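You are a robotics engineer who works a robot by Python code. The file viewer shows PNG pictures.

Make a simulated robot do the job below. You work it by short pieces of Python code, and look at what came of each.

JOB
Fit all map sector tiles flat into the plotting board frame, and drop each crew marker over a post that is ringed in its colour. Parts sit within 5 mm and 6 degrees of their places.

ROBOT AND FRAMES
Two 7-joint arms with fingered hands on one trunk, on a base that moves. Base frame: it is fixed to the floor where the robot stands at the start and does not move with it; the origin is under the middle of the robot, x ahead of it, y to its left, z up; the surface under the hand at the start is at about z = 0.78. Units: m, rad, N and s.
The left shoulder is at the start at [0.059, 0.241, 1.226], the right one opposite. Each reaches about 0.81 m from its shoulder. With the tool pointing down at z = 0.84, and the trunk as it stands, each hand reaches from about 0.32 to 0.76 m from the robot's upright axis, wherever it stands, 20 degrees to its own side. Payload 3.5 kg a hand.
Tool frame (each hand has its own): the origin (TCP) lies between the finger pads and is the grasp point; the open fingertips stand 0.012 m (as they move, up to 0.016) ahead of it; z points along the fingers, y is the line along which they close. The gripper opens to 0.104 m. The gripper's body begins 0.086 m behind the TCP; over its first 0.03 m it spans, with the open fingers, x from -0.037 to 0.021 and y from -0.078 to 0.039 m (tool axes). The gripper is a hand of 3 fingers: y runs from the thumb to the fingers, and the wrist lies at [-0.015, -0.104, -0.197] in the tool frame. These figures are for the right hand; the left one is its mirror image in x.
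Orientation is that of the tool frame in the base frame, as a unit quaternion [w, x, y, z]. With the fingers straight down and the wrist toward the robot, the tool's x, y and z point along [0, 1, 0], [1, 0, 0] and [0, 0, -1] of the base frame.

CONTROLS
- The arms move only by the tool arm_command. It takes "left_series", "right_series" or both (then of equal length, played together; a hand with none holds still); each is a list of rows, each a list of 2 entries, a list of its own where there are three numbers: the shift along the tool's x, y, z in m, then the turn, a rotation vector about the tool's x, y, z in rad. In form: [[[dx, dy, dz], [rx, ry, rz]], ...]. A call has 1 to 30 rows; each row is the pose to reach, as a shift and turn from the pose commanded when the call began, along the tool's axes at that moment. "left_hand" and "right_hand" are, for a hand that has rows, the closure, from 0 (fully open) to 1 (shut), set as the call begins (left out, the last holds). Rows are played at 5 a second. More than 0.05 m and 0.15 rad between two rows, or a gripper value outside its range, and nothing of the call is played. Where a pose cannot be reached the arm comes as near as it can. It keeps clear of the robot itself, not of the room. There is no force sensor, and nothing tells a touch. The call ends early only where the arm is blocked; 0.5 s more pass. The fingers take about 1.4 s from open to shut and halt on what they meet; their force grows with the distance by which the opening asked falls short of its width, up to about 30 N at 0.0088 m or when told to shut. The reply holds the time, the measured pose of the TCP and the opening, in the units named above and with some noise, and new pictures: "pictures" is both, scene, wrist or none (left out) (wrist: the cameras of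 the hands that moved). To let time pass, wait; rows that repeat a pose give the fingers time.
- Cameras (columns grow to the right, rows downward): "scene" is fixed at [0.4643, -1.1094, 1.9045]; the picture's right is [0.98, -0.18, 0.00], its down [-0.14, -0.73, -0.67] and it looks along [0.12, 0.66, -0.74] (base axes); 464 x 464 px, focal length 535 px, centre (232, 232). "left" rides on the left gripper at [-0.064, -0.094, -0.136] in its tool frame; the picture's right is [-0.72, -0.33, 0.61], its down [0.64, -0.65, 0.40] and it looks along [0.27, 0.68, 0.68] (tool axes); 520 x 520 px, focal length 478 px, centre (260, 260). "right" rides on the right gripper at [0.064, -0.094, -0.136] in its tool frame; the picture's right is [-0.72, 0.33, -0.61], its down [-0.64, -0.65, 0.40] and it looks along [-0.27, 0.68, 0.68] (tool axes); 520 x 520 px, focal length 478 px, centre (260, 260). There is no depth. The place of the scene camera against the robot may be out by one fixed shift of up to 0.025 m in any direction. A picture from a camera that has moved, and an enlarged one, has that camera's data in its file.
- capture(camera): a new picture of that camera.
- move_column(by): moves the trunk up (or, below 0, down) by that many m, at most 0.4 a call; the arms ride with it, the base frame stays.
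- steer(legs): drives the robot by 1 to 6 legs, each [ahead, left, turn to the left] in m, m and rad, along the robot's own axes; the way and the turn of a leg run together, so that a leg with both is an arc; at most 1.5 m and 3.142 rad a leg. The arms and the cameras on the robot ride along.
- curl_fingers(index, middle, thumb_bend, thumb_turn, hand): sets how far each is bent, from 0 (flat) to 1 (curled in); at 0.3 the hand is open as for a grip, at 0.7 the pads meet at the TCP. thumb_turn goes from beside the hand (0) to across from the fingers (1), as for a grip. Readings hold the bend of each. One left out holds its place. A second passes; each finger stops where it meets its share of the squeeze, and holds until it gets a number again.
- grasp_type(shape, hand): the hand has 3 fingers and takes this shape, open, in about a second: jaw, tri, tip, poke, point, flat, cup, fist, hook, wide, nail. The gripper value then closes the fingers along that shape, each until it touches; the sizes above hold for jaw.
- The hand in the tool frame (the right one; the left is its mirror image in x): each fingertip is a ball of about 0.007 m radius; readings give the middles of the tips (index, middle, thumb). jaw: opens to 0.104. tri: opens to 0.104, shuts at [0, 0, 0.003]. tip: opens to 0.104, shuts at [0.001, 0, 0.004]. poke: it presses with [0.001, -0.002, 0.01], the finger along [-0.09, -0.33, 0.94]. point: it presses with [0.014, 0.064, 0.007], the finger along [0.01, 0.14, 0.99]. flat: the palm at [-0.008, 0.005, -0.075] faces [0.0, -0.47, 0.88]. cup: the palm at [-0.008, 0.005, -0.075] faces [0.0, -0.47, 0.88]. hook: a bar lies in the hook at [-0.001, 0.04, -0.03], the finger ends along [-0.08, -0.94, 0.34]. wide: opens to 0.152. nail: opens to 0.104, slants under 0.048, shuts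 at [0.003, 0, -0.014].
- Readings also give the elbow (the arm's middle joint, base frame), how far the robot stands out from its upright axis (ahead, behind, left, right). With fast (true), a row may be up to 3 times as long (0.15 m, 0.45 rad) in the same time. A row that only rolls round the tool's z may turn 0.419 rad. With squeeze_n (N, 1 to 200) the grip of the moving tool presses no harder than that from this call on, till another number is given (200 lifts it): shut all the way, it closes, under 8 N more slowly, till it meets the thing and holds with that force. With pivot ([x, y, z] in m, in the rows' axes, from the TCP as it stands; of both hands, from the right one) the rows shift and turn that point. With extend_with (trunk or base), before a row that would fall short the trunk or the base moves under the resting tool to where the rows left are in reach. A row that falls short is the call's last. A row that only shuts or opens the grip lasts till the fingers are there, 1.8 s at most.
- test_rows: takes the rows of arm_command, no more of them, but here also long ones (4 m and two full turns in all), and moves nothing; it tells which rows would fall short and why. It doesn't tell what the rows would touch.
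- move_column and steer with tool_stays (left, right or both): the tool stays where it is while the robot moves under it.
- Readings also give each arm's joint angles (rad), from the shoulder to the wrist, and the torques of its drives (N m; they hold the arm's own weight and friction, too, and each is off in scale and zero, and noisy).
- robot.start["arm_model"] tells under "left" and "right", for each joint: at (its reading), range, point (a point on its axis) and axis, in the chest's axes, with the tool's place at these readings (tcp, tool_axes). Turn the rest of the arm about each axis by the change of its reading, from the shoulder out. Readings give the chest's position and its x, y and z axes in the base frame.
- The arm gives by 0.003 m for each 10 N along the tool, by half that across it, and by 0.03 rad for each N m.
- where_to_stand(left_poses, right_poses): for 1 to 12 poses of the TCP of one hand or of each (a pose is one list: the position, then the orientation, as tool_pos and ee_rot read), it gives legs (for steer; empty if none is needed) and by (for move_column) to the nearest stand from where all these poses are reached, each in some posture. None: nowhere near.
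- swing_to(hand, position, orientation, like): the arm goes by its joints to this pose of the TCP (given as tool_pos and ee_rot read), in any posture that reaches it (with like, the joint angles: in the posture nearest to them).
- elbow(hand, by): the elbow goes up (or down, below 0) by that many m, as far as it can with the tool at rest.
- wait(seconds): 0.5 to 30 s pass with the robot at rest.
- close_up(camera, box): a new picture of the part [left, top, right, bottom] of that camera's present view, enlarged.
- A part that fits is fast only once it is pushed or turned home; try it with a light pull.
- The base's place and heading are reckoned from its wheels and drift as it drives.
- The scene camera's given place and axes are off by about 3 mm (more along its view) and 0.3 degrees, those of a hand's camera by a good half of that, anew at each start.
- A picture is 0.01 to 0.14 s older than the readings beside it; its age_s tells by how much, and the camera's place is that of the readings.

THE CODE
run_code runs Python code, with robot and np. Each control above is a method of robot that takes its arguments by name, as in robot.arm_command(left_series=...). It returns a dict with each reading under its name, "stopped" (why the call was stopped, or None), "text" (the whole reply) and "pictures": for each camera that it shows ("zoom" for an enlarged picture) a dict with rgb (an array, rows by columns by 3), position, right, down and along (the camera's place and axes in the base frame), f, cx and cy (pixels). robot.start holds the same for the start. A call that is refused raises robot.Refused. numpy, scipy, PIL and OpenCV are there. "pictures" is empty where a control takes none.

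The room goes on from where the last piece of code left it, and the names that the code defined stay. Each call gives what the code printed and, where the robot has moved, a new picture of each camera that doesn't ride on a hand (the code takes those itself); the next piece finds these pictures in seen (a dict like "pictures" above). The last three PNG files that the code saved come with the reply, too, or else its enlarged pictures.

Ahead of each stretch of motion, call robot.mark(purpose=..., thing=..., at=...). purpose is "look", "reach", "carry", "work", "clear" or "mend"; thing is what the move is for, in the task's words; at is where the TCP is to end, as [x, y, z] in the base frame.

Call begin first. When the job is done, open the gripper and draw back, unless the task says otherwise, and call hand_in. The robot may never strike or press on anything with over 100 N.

Request:
begin()

```text
The code runs in /workdir/runs/start0.
time_s: 0.0
left_tool_pos: [0.5388, 0.1059, 1.1095]
left_ee_rot: [0.0, 0.708, 0.707, 0.0]
left_finger_gap: 0.1039
left_shape: jaw
left_bend: [0.3, 0.3, 0.3, 0.97]
left_fingertips: [[-0.0057, 0.0581, 0.0029], [0.011, 0.0592, 0.0034], [0.0005, -0.0592, 0.0019]]
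left_joint angles: [1.213, 0.244, -0.665, 1.824, 0.511, -2.009, 0.785]
left_joint torques: [14.68, -1.59, 6.34, 0.42, -0.46, 0.57, -0.02]
left_elbow: [0.334, 0.2974, 1.1142]
right_tool_pos: [0.3973, -0.257, 1.0413]
right_ee_rot: [0.0, 0.707, 0.707, 0.0]
right_finger_gap: 0.1036
right_shape: jaw
right_bend: [0.3, 0.3, 0.3, 0.97]
right_fingertips: [[0.0053, 0.0577, 0.0028], [-0.0105, 0.059, 0.004], [0.0007, -0.0594, 0.0026]]
right_joint angles: [0.602, 0.74, -0.206, 2.51, 0.756, -2.005, 0.773]
right_joint torques: [7.81, 4.16, 3.41, 1.35, -0.42, 0.44, 0.04]
right_elbow: [0.1902, -0.4411, 1.0408]
trunk travel left (down, up): [-0.323, 0.431]
robot x, y, heading: [0.0001, -0.0024, 0.0]
stands out: [0.614, 0.24, 0.363, 0.513]
chest position: [0.0396, -0.0001, 1.228]
chest axes: [[0.9939, 0.0, -0.1099], [0.0, 1.0, 0.0], [0.1099, 0.0, 0.9939]]
at 0 s; pictures: scene
```

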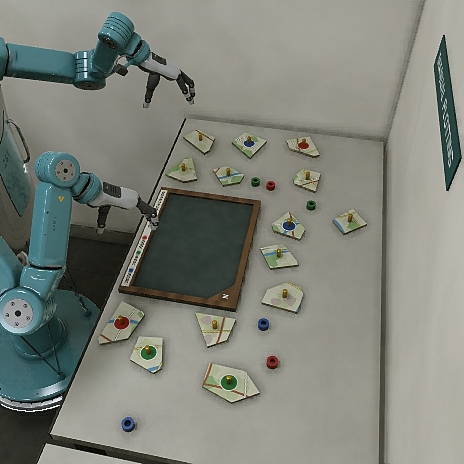

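```python
print(robot.start.keys())
print(robot.start['text'])
print(robot.start['arm_model'])
p=robot.start['pictures']['scene']
print({k:v for k,v in p.items() if k!='rgb'})
from PIL import Image
r=robot.close_up(camera='scene',box=[90,110,390,410])
print(r['text'])
z=r['pictures']['zoom']; print(z['rgb'].shape,{k:v for k,v in z.items() if k!='rgb'})
```

```text
dict_keys(['stopped', 'text', 'time_s', 'left_tool_pos', 'left_ee_rot', 'left_finger_gap', 'left_shape', 'left_bend', 'left_fingertips', 'left_joint angles', 'left_joint torques', 'left_elbow', 'right_tool_pos', 'right_ee_rot', 'right_finger_gap', 'right_shape', 'right_bend', 'right_fingertips', 'right_joint angles', 'right_joint torques', 'right_elbow', 'trunk travel left (down, up)', 'robot x, y, heading', 'stands out', 'chest position', 'chest axes', 'pictures', 'arm_model'])
time_s: 0.0
left_tool_pos: [0.5388, 0.1059, 1.1095]
left_ee_rot: [0.0, 0.708, 0.707, 0.0]
left_finger_gap: 0.1039
left_shape: jaw
left_bend: [0.3, 0.3, 0.3, 0.97]
left_fingertips: [[-0.0057, 0.0581, 0.0029], [0.011, 0.0592, 0.0034], [0.0005, -0.0592, 0.0019]]
left_joint angles: [1.213, 0.244, -0.665, 1.824, 0.511, -2.009, 0.785]
left_joint torques: [14.68, -1.59, 6.34, 0.42, -0.46, 0.57, -0.02]
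left_elbow: [0.334, 0.2974, 1.1142]
right_tool_pos: [0.3973, -0.257, 1.0413]
right_ee_rot: [0.0, 0.707, 0.707, 0.0]
right_finger_gap: 0.1036
right_shape: jaw
right_bend: [0.3, 0.3, 0.3, 0.97]
right_fingertips: [[0.0053, 0.0577, 0.0028], [-0.0105, 0.059, 0.004], [0.0007, -0.0594, 0.0026]]
right_joint angles: [0.602, 0.74, -0.206, 2.51, 0.756, -2.005, 0.773]
right_joint torques: [7.81, 4.16, 3.41, 1.35, -0.42, 0.44, 0.04]
right_elbow: [0.1902, -0.4411, 1.0408]
trunk travel left (down, up): [-0.323, 0.431]
robot x, y, heading: [0.0001, -0.0024, 0.0]
stands out: [0.614, 0.24, 0.363, 0.513]
chest position: [0.0396, -0.0001, 1.228]
chest axes: [[0.9939, 0.0, -0.1099], [0.0, 1.0, 0.0], [0.1099, 0.0, 0.9939]]
{'left': {'at': [1.21318, 0.24522, -0.66514, 1.82352, 0.51156, -2.00905, 0.78522], 'range': [[-1.15192, 2.96706], [-0.40143, 2.56563], [-2.56563, 2.56563], [0.03491, 2.51327], [-2.86234, 2.86234], [-2.00713, 2.00713], [-3.00197, 3.00197]], 'point': [[0.02, 0.1735, 0.0], [0.02, 0.2405, 0.0], [0.1022, 0.2625, -0.0307], [0.306, 0.2965, -0.0827], [0.3499, 0.2419, -0.0206], [0.3831, 0.1207, 0.1209], [0.4208, 0.1207, 0.0809]], 'axis': [[0.0, -1.0, 0.0], [0.35, 0.0, 0.9368], [-0.9087, -0.2427, 0.3395], [-0.0371, -0.7633, -0.6449], [-0.1753, 0.6403, -0.7478], [-0.514, -0.7074, -0.4852], [-0.686, -0.0007, 0.7276]], 'slides': [False, False, False, False, False, False, False], 'tcp': [0.5086, 0.1057, -0.0636], 'tool_axes': [[-0.0006, 1.0, 0.0003], [0.9939, 0.0006, 0.11], [0.11, 0.0004, -0.9939]]}, 'right': {'at': [0.60249, 0.74019, -0.20577, 2.50996, 0.75503, -2.00486, 0.77248], 'range': [[-1.15192, 2.96706], [-0.40143, 2.56563], [-2.56563, 2.56563], [0.03491, 2.51327], [-2.86234, 2.86234], [-2.00713, 2.00713], [-3.00197, 3.00197]], 'point': [[0.02, -0.1735, 0.0], [0.02, -0.2405, 0.0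], [0.0579, -0.3015, -0.055], [0.1716, -0.4396, -0.1708], [0.2157, -0.3911, -0.1039], [0.2506, -0.2712, 0.0383], [0.2883, -0.2712, -0.0017]], 'axis': [[0.0, -1.0, 0.0], [-0.8239, 0.0, -0.5668], [0.4185, -0.6744, -0.6083], [-0.2058, -0.7227, 0.6598], [0.1846, 0.6334, 0.7515], [0.5087, -0.7158, 0.4784], [0.6853, 0.0003, -0.7282]], 'slides': [False, False, False, False, False, False, False], 'tcp': [0.3759, -0.256, -0.1463], 'tool_axes': [[-0.0006, 1.0, -0.0002], [0.994, 0.0006, 0.1091], [0.1091, -0.0001, -0.994]]}}
{'position': array([ 0.4643, -1.1094,  1.9045]), 'right': array([ 0.983 , -0.1834,  0.    ]), 'down': array([-0.1361, -0.7296, -0.6702]), 'along': array([ 0.1229,  0.6588, -0.7422]), 'f': 534.9, 'cx': 232.0, 'cy': 232.0, 'age_s': 0.124}
1.55 times; it has an f, cx and cy of its own
(464, 464, 3) {'position': array([ 0.4643, -1.1094,  1.9045]), 'right': array([ 0.983 , -0.1834,  0.    ]), 'down': array([-0.1361, -0.7296, -0.6702]), 'along': array([ 0.1229,  0.6588, -0.7422]), 'f': 827.3, 'cx': 219.6, 'cy': 188.7, 'age_s': 0.124}
at 0 s; pictures: 002_zoom.png
```

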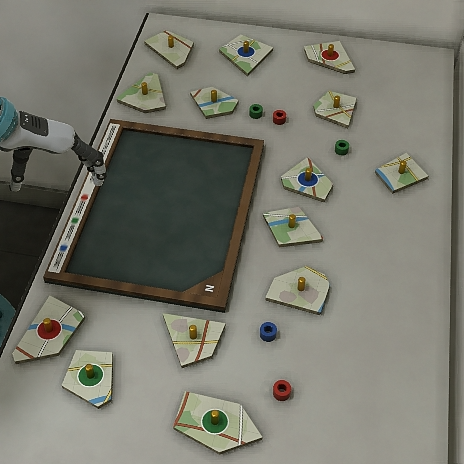

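```python
import cv2, pickle
def cam_basis(p):
    return np.array(p['position'],float),np.array(p['right'],float),np.array(p['down'],float),np.array(p['along'],float)
def proj(p,P):
    C,r,d,a=cam_basis(p); Q=np.asarray(P,float)-C
    z=Q@a
    return np.stack([p['cx']+p['f']*(Q@r)/z,p['cy']+p['f']*(Q@d)/z],-1)
def unproj(p,uv,z):
    C,r,d,a=cam_basis(p); uv=np.asarray(uv,float)
    D=((uv[...,0:1]-p['cx'])/p['f'])*r+((uv[...,1:2]-p['cy'])/p['f'])*d+a
    t=(z-C[2])/D[...,2:3]
    return C+t*D
def scene_mosaic(x0=40,y0=100,x1=390,y1=464,s=77,step=66):
    out=[]
    ys=list(range(y0,y1-s,step))+[y1-s]
    xs=list(range(x0,x1-s,step))+[x1-s]
    for y in ys:
        for x in xs:
            r=robot.close_up(camera='scene',box=[x,y,x+s,y+s])
            out.append(r['pictures']['zoom'])
    return out
import time
t=time.time()
Z0=scene_mosaic(x0=80,x1=385,y1=450)
print(len(Z0),time.time()-t,{k:v for k,v in Z0[0].items() if k!='rgb'})
def stitch(Z,S=6):
    base=robot.start['pictures']['scene']
    acc=np.zeros((464*S,464*S,3),np.float32);w=np.zeros((464*S,464*S),np.float32)
    F=base['f']*S
    for z in Z:
        k=F/z['f']
        # pixel centre convention: continuous coords
        M=np.array([[k,0,232*S-k*z['cx']+0.5*k-0.5],[0,k,232*S-k*z['cy']+0.5*k-0.5]])
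        h,ww=z['rgb'].shape[:2]
        wy=np.minimum(np.arange(h),np.arange(h)[::-1]).clip(0,30)/30;wx=np.minimum(np.arange(ww),np.arange(ww)[::-1]).clip(0,30)/30
        W=(wy[:,None]*wx[None,:]).astype(np.float32)
        im=cv2.warpAffine(z['rgb'].astype(np.float32),M,(464*S,464*S),flags=cv2.INTER_CUBIC)
        W=cv2.warpAffine(W,M,(464*S,464*S))
        acc+=im*W[...,None];w+=W
    rgb=(acc/np.maximum(w,1e-6)[...,None]).clip(0,255).astype(np.uint8)
    q={k:Z[0][k] for k in ['position','right','down','along']}
    q.update(rgb=rgb,f=F,cx=232*S,cy=232*S)
    return q
S0=stitch(Z0)
def ortho(p,xr,yr,z,res=0.0005):
    # image: up = +x , left = +y
    xs=np.arange(xr[1],xr[0],-res);ys=np.arange(yr[1],yr[0],-res)
    X,Y=np.meshgrid(xs,ys,indexing='ij')
    uv=proj(p,np.stack([X,Y,np.full_like(X,z)],-1)).astype(np.float32)-0.5
    return cv2.remap(p['rgb'],uv[...,0],uv[...,1],cv2.INTER_CUBIC)
def save(name,im): Image.fromarray(im).save(name)
save('mos.png',S0['rgb'][600:2700,480:2310])
save('ortho.png',ortho(S0,(0.2,1.0),(-0.75,0.65),0.79,0.0008))
```

```text
30 15.874817371368408 {'position': array([ 0.4643, -1.1094,  1.9045]), 'right': array([ 0.983 , -0.1834,  0.    ]), 'down': array([-0.1361, -0.7296, -0.6702]), 'along': array([ 0.1229,  0.6588, -0.7422]), 'f': 3223.2, 'cx': 915.9, 'cy': 795.4, 'age_s': 0.124}
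at 0 s; pictures: ortho.png
```

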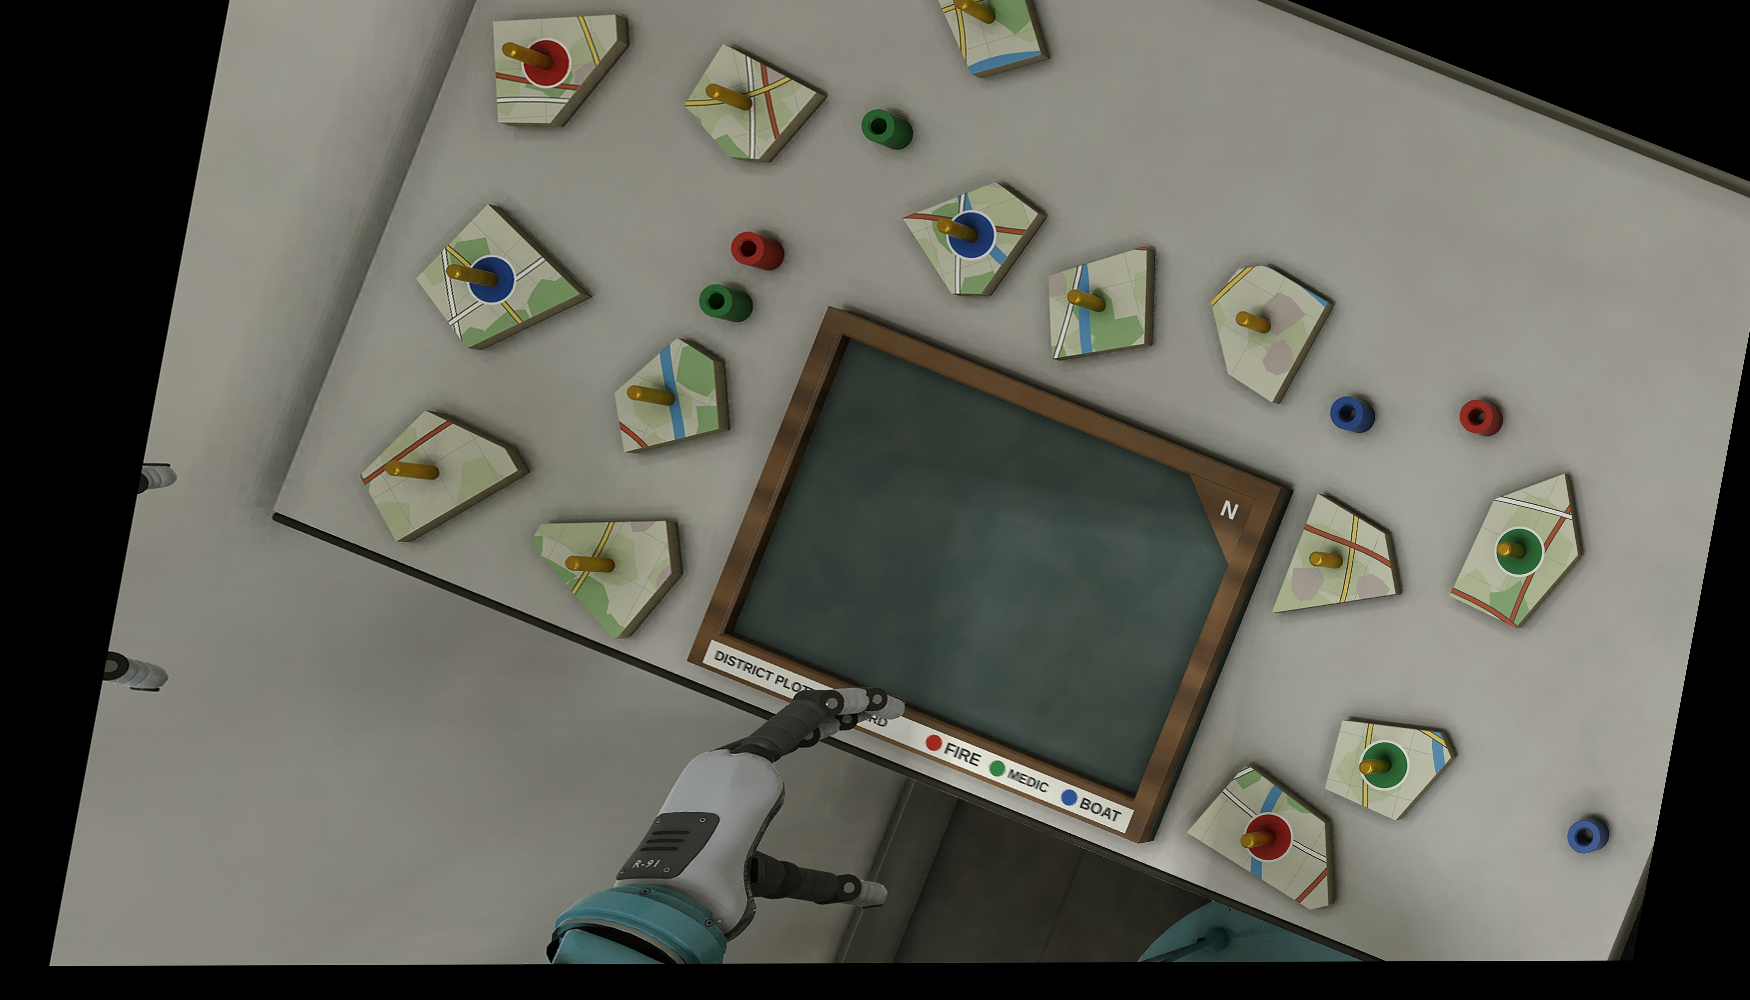

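```python
L0=robot.capture(camera='left')['pictures']['left'];R0=robot.capture(camera='right')['pictures']['right']
for q in (L0,R0): print({k:v for k,v in q.items() if k!='rgb'})
save('hands.png',np.hstack([L0['rgb'],R0['rgb']]))
save('ortho.png',ortho(S0,(0.2,1.15),(-0.75,0.5),0.79,0.0007))
```

```text
{'position': array([0.4435, 0.0419, 1.2458]), 'right': array([-0.3267, -0.7195, -0.6129]), 'down': array([-0.6529,  0.6406, -0.4041]), 'along': array([ 0.6834,  0.2682, -0.679 ]), 'f': 477.5, 'cx': 260.0, 'cy': 260.0, 'age_s': 0.108}
{'position': array([ 0.3039, -0.1922,  1.1767]), 'right': array([ 0.3278, -0.7188,  0.613 ]), 'down': array([-0.6521, -0.6418, -0.4037]), 'along': array([ 0.6836, -0.2674, -0.6791]), 'f': 477.5, 'cx': 260.0, 'cy': 260.0, 'age_s': 0.11}
at 0 s; pictures: hands.png, ortho.png
```

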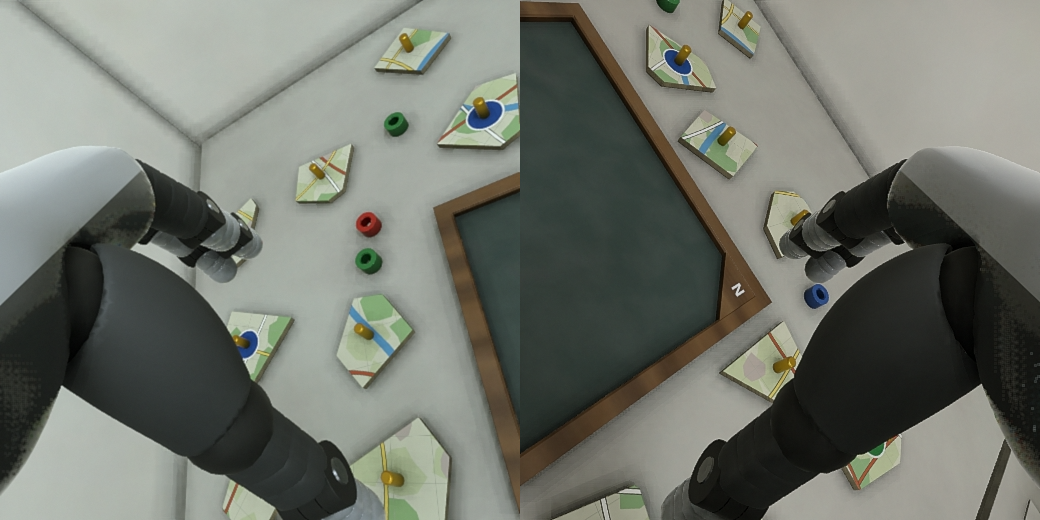

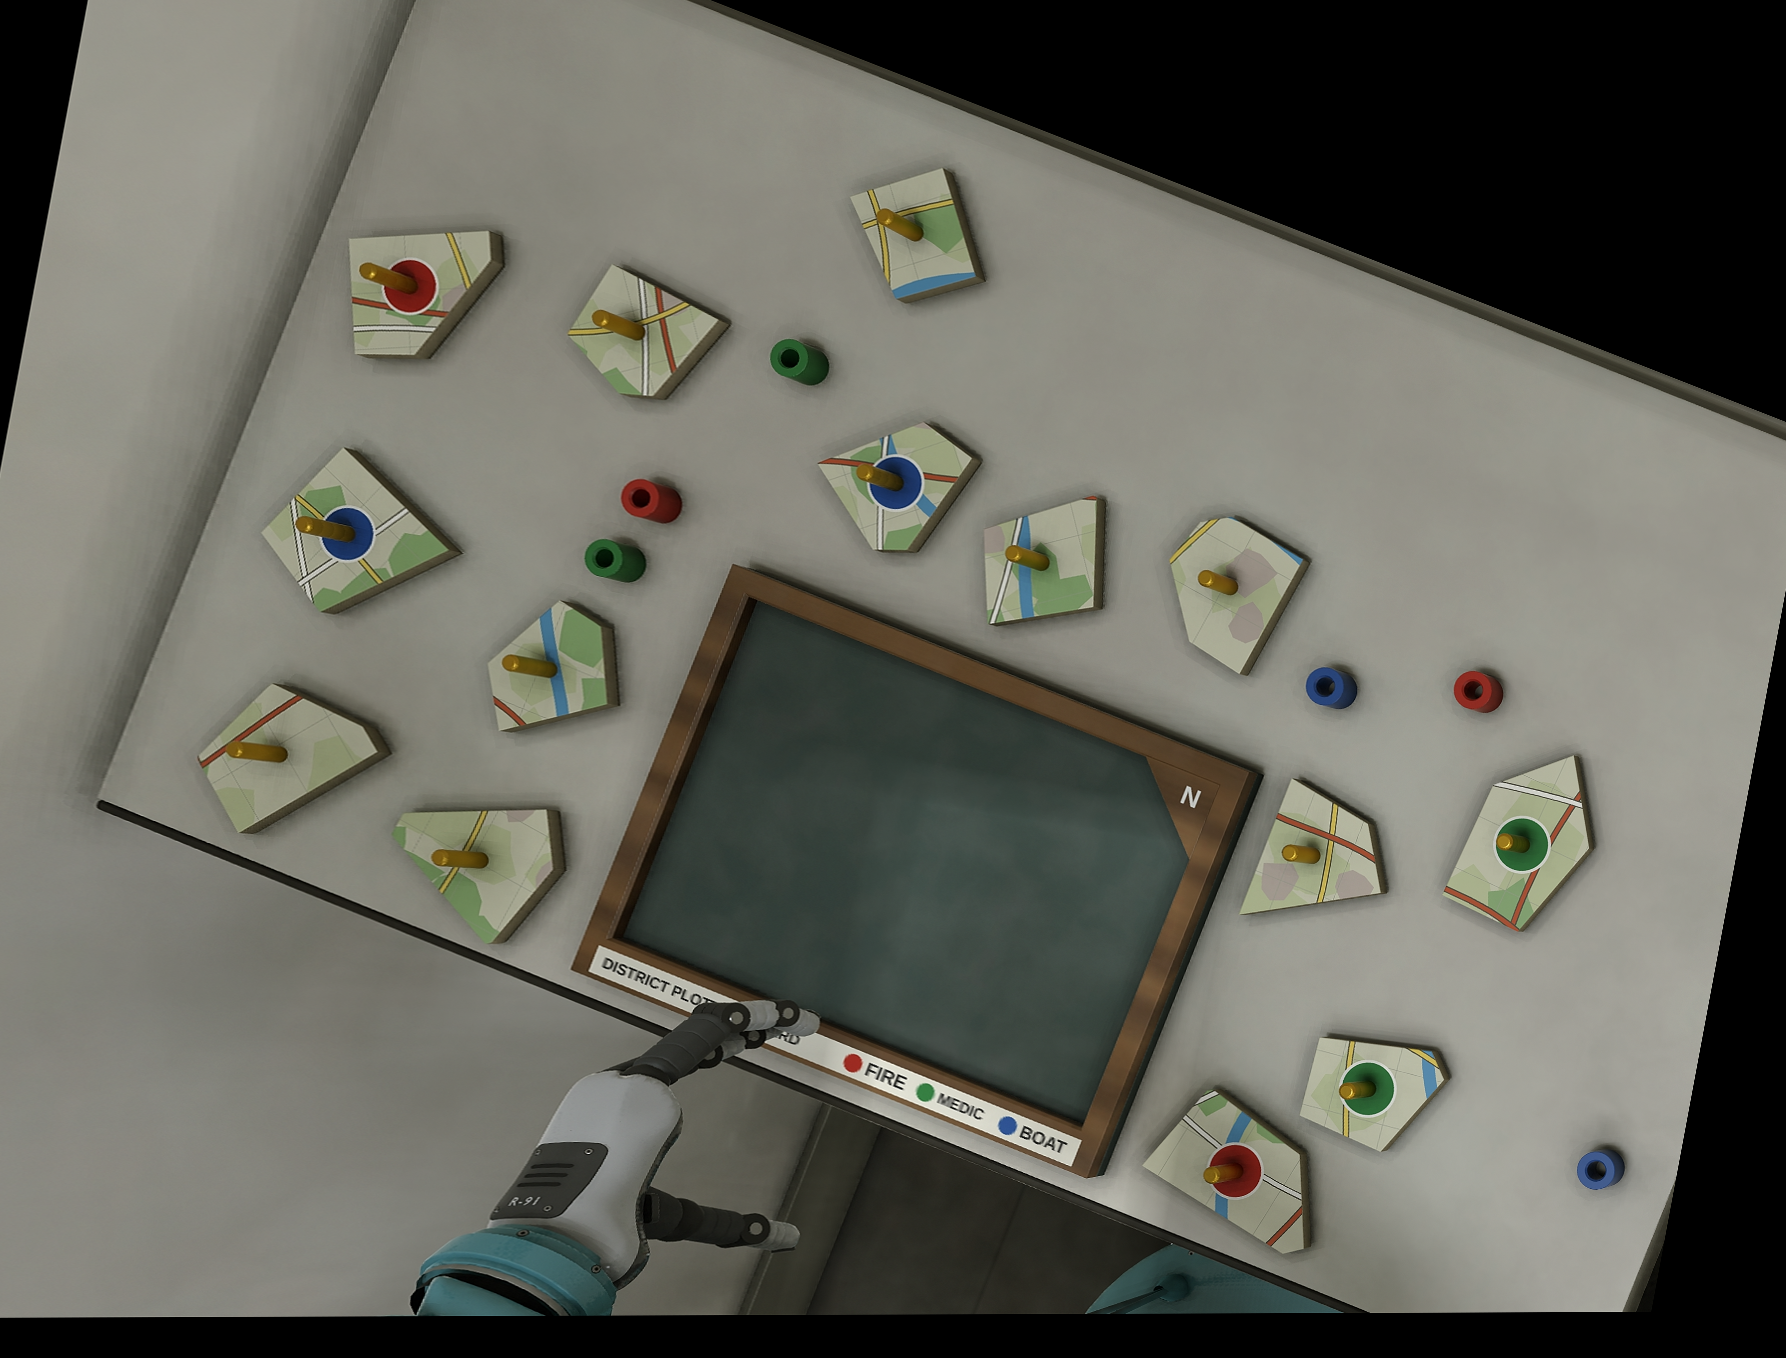

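View /workdir/runs/start0/mos.png

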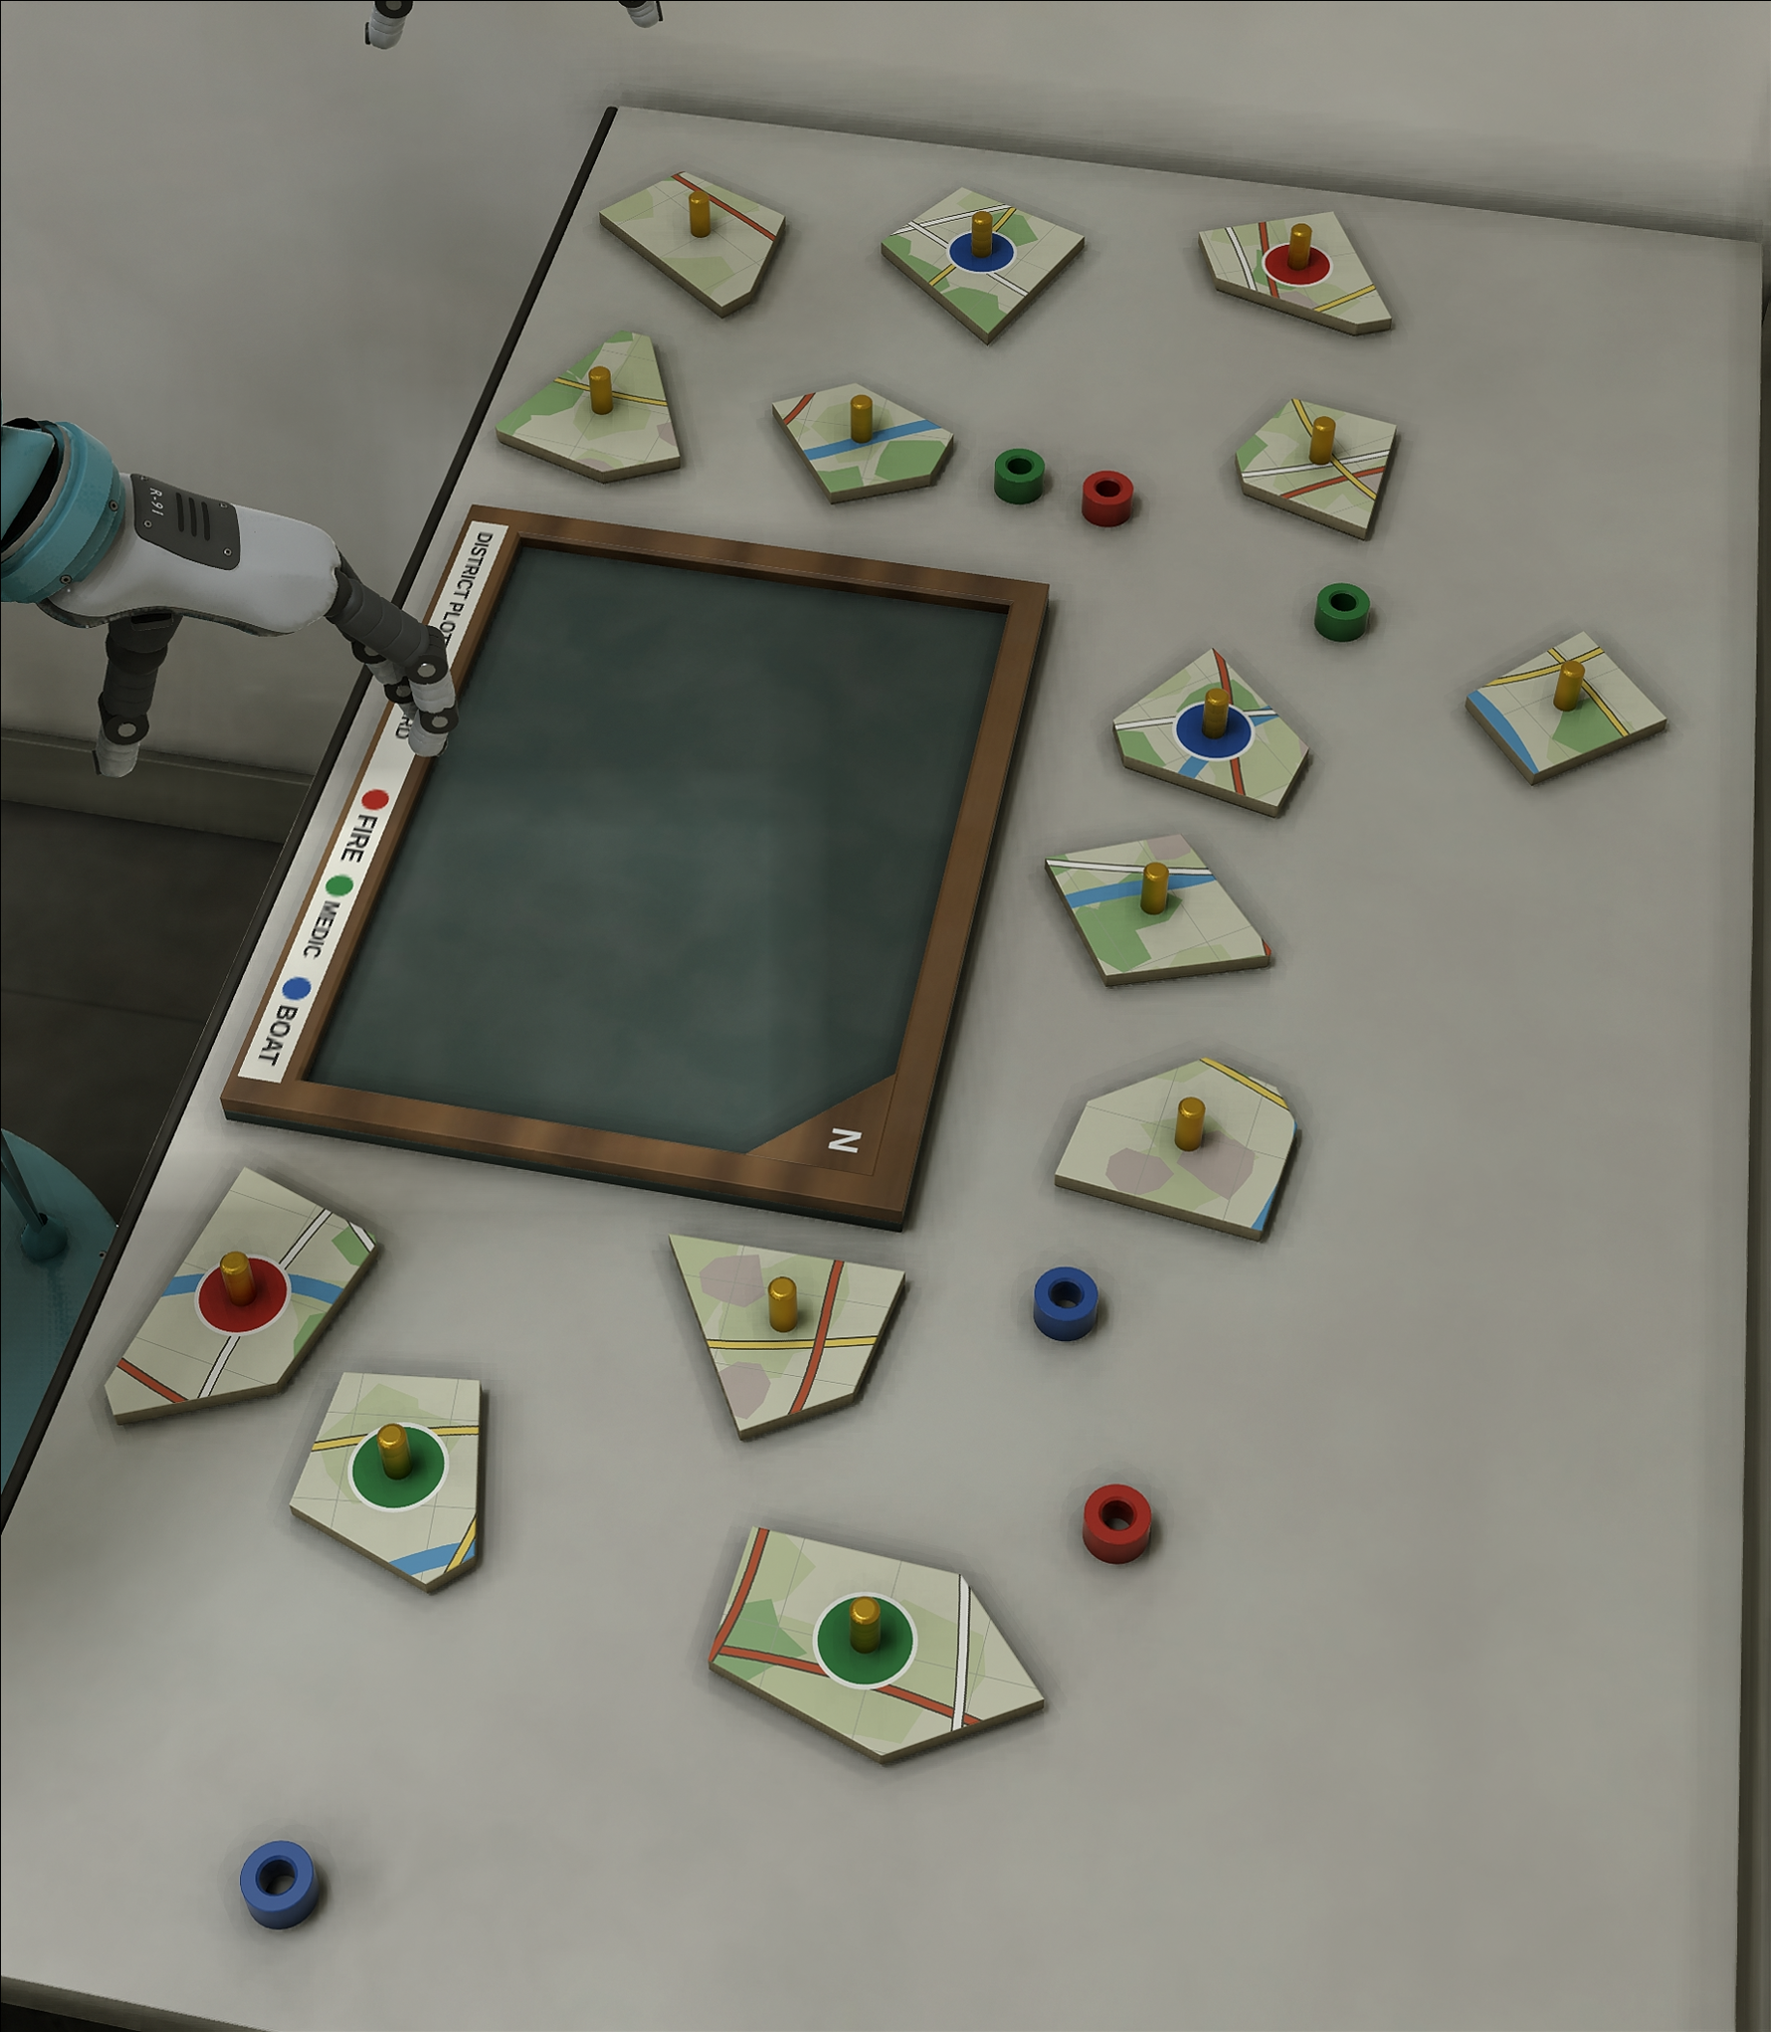

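```python
def hand_mosaic(cam,S=3,box=(0,0,520,520)):
    s=int(520/S); step=s-14
    x0,y0,x1,y1=box
    Z=[]
    xs=list(range(x0,max(x1-s,x0),step))+[max(x1-s,0)]; ys=list(range(y0,max(y1-s,y0),step))+[max(y1-s,0)]
    for y in ys:
        for x in xs:
            Z.append(robot.close_up(camera=cam,box=[x,y,x+s,y+s])['pictures']['zoom'])
    return stitch2(Z,S,520,477.5)
def stitch2(Z,S,N,f0):
    acc=np.zeros((N*S,N*S,3),np.float32);w=np.zeros((N*S,N*S),np.float32)
    F=f0*S;c=N/2*S
    for z in Z:
        k=F/z['f']
        M=np.array([[k,0,c-k*z['cx']+0.5*k-0.5],[0,k,c-k*z['cy']+0.5*k-0.5]])
        h,ww=z['rgb'].shape[:2]
        wy=(np.minimum(np.arange(h),np.arange(h)[::-1])+.01).clip(0,20)/20;wx=(np.minimum(np.arange(ww),np.arange(ww)[::-1])+.01).clip(0,20)/20
        W=(wy[:,None]*wx[None,:]).astype(np.float32)
        im=cv2.warpAffine(z['rgb'].astype(np.float32),M,(N*S,N*S),flags=cv2.INTER_CUBIC,borderMode=cv2.BORDER_REPLICATE)
        W=cv2.warpAffine(W,M,(N*S,N*S))
        acc+=im*W[...,None];w+=W
    rgb=(acc/np.maximum(w,1e-9)[...,None]).clip(0,255).astype(np.uint8)
    q={k:np.mean([z[k] for z in Z],0) for k in ['position','right','down','along']}
    q.update(rgb=rgb,f=F,cx=c,cy=c)
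    q['spread']=np.std([z['position'] for z in Z],0),np.std([z['along'] for z in Z],0)
    return q
LM0=hand_mosaic('left');RM0=hand_mosaic('right')
print(LM0['spread'],RM0['spread'])
save('lm.png',LM0['rgb']);save('rm.png',RM0['rgb'])
```

```text
(array([1.66533454e-16, 1.38777878e-17, 4.44089210e-16]), array([1.11022302e-16, 1.11022302e-16, 1.11022302e-16])) (array([5.55111512e-17, 2.77555756e-17, 0.00000000e+00]), array([1.11022302e-16, 5.55111512e-17, 0.00000000e+00]))
at 0 s; pictures: lm.png, rm.png
```

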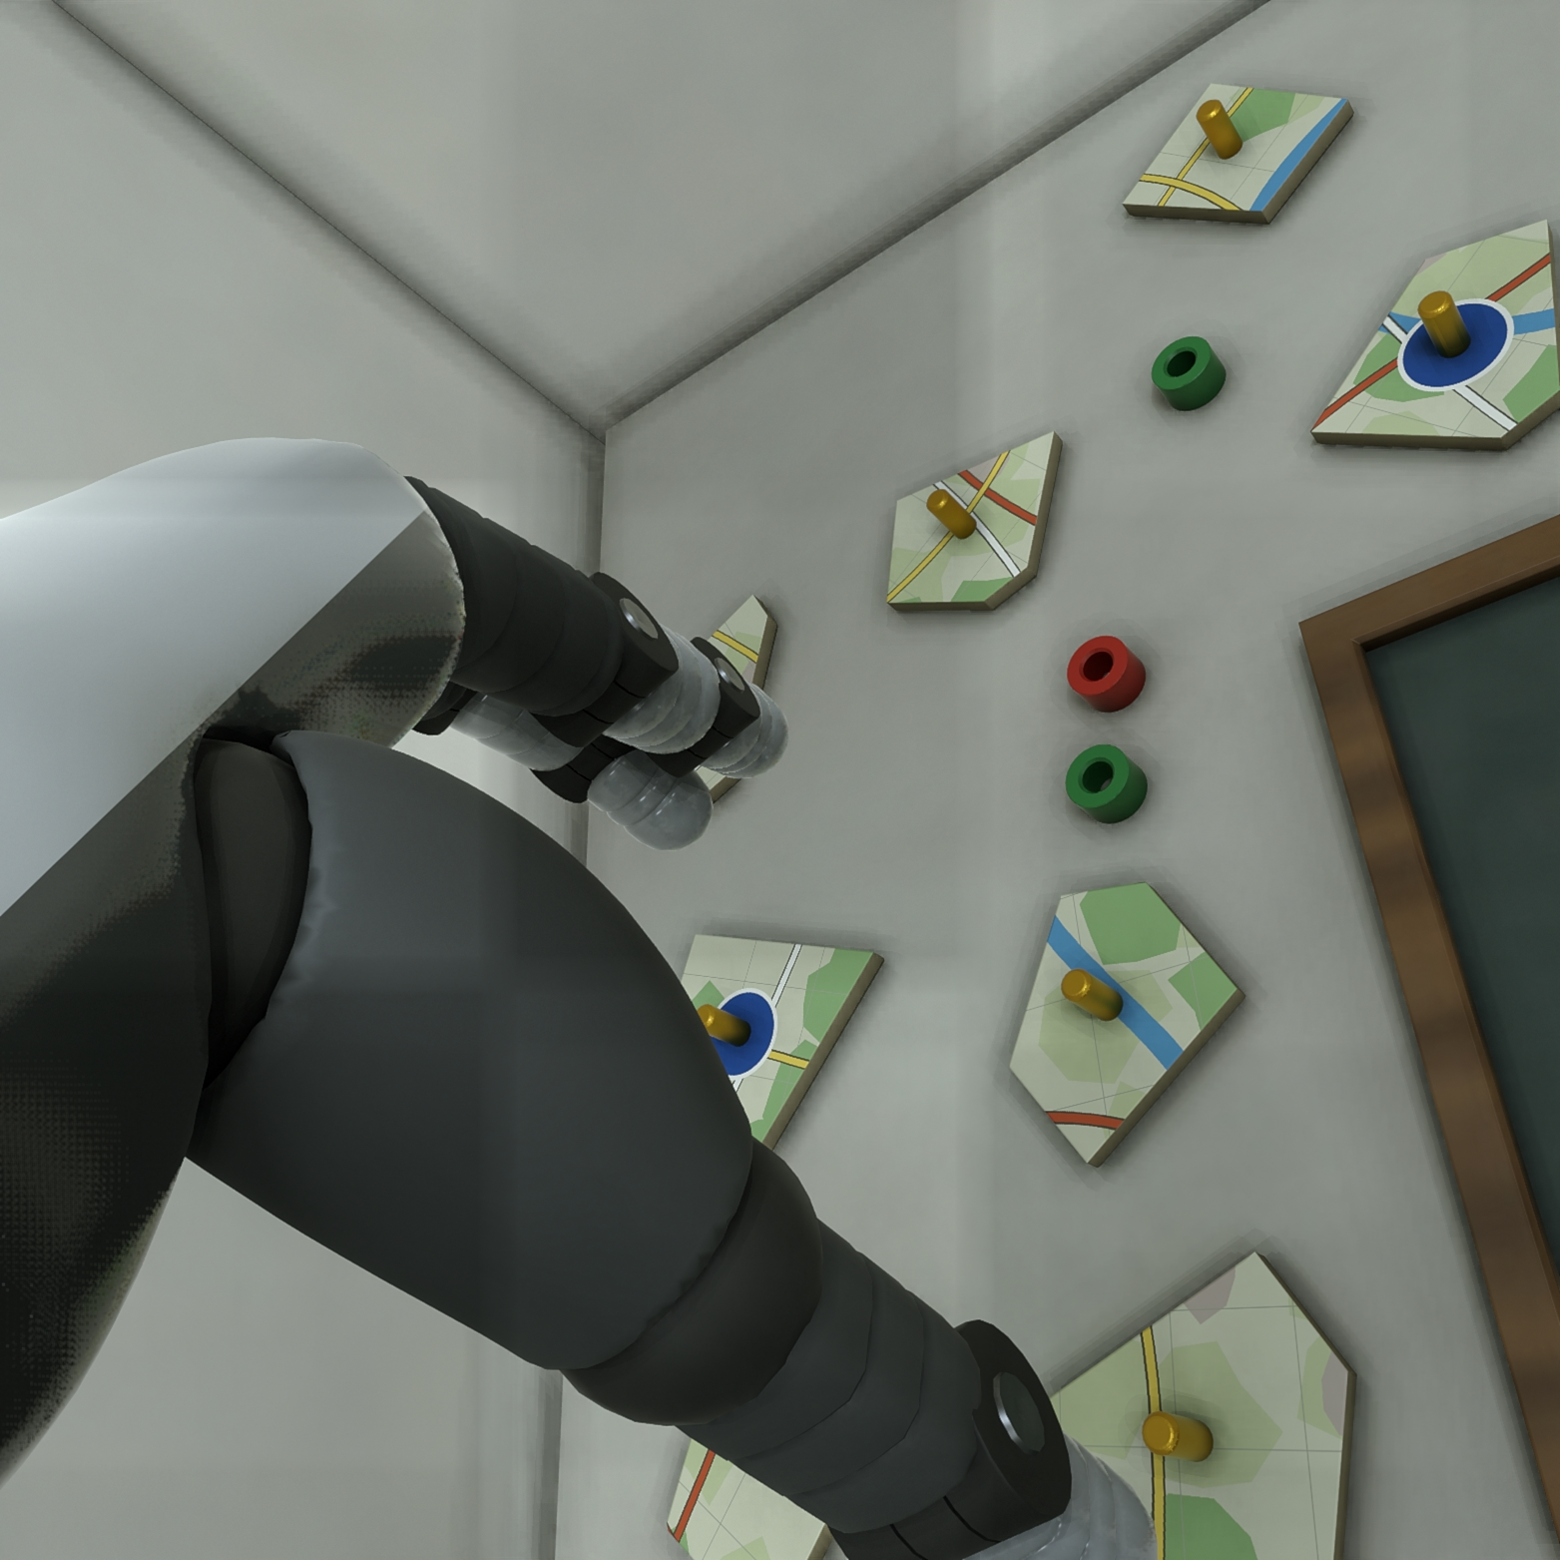

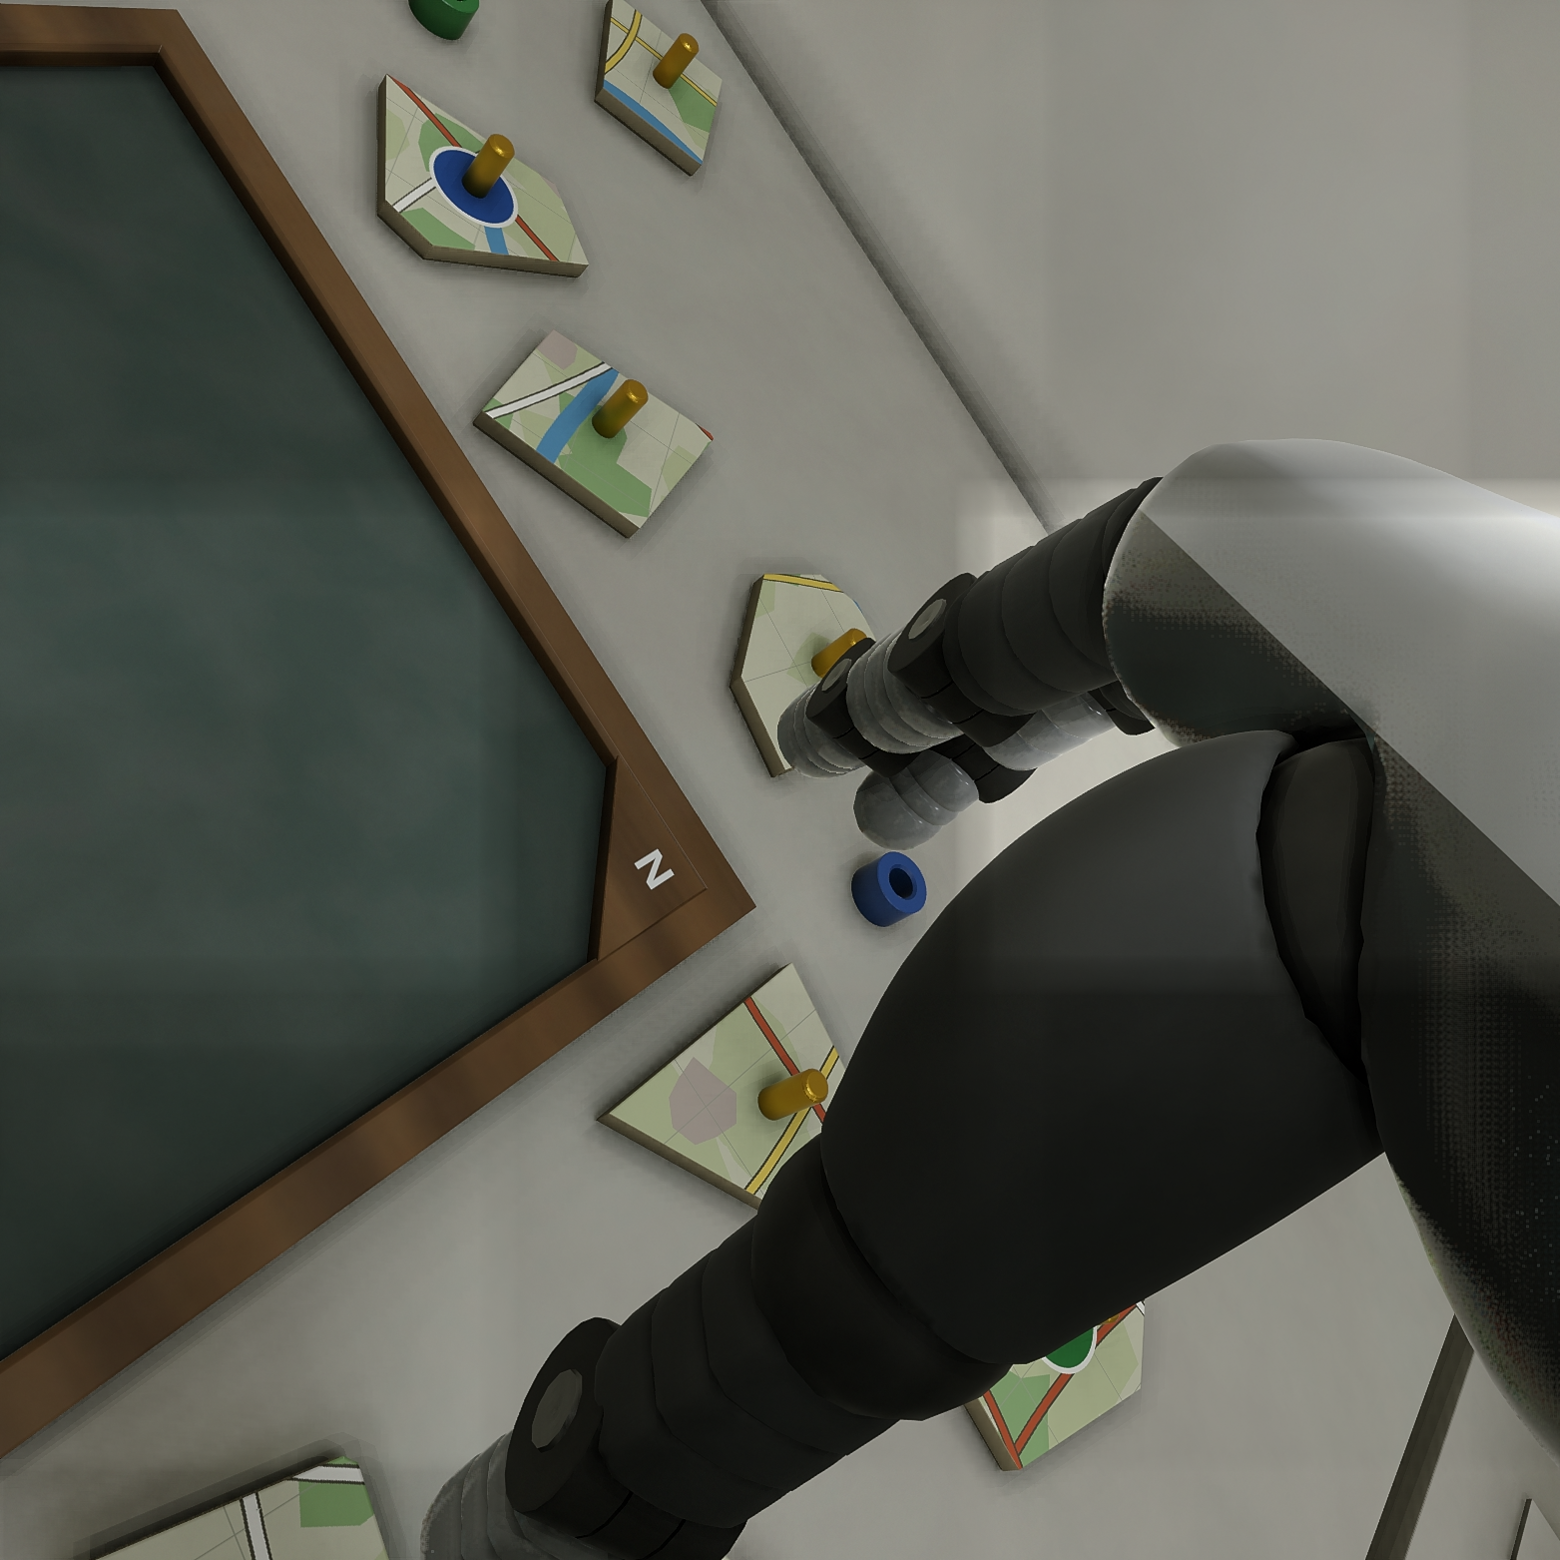

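```python
px={0:[(349,239),(489,231),(491,262),(416,356),(355,353)],
1:[(613,264),(722,322),(653,397),(620,394),(568,335)],
2:[(851,196),(944,168),(976,277),(895,299)],
3:[(345,447),(449,549),(321,611),(261,532)],
4:[(559,600),(601,623),(607,703),(499,731),(488,663)],
5:[(274,683),(358,714),(378,751),(239,832),(197,760)],
6:[(400,812),(547,809),(554,868),(490,943),(391,838)],
7:[(818,463),(924,422),(974,457),(911,550),(874,549)],
8:[(984,529),(1089,496),(1098,497),(1094,606),(989,624)],
9:[(1170,559),(1200,523),(1228,516),(1303,558),(1241,674),(1189,641)],
10:[(1292,778),(1369,820),(1382,891),(1240,914)],
11:[(1574,755),(1590,846),(1517,931),(1443,896),(1495,782)],
12:[(1319,1037),(1433,1048),(1445,1078),(1380,1151),(1300,1115)],
13:[(1210,1090),(1300,1153),(1305,1247),(1284,1253),(1143,1166)]}
V0={k:np.array([[1.15-v*0.0007,0.5-u*0.0007] for u,v in px[k]]) for k in px}
def crop(p,c,z,half=0.075,res=0.00025,polys=[],pts=[],label=None):
    im=np.ascontiguousarray(ortho(p,(c[0]-half,c[0]+half-1e-9),(c[1]-half,c[1]+half-1e-9),z,res)[:int(round(2*half/res)),:int(round(2*half/res))])
    f=lambda P:np.stack([(c[1]+half-P[...,1])/res,(c[0]+half-P[...,0])/res],-1)
    for P in polys:
        cv2.polylines(im,[np.round(f(np.array(P))*16).astype(np.int32)],True,(255,0,255),1,cv2.LINE_AA,4)
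    for P in pts:
        cv2.circle(im,tuple(np.round(f(np.array(P))*16).astype(int)),48,(255,0,255),1,cv2.LINE_AA,4)
    if label is not None: cv2.putText(im,str(label),(5,25),0,0.8,(255,255,0),2)
    return im
def grid(ims,n):
    ims=list(ims)
    while len(ims)%n: ims.append(np.zeros_like(ims[0]))
    return np.vstack([np.hstack(ims[i:i+n]) for i in range(0,len(ims),n)])
cen={k:(V0[k].max(0)+V0[k].min(0))/2 for k in V0}
save('a.png',grid([crop(S0,cen[k],0.79,pts=V0[k],label=k,res=0.0003) for k in range(8)],4))
save('b.png',grid([crop(S0,cen[k],0.79,pts=V0[k],label=k,res=0.0003) for k in range(8,14)],3))
```

```text
at 0 s; pictures: a.png, b.png
```

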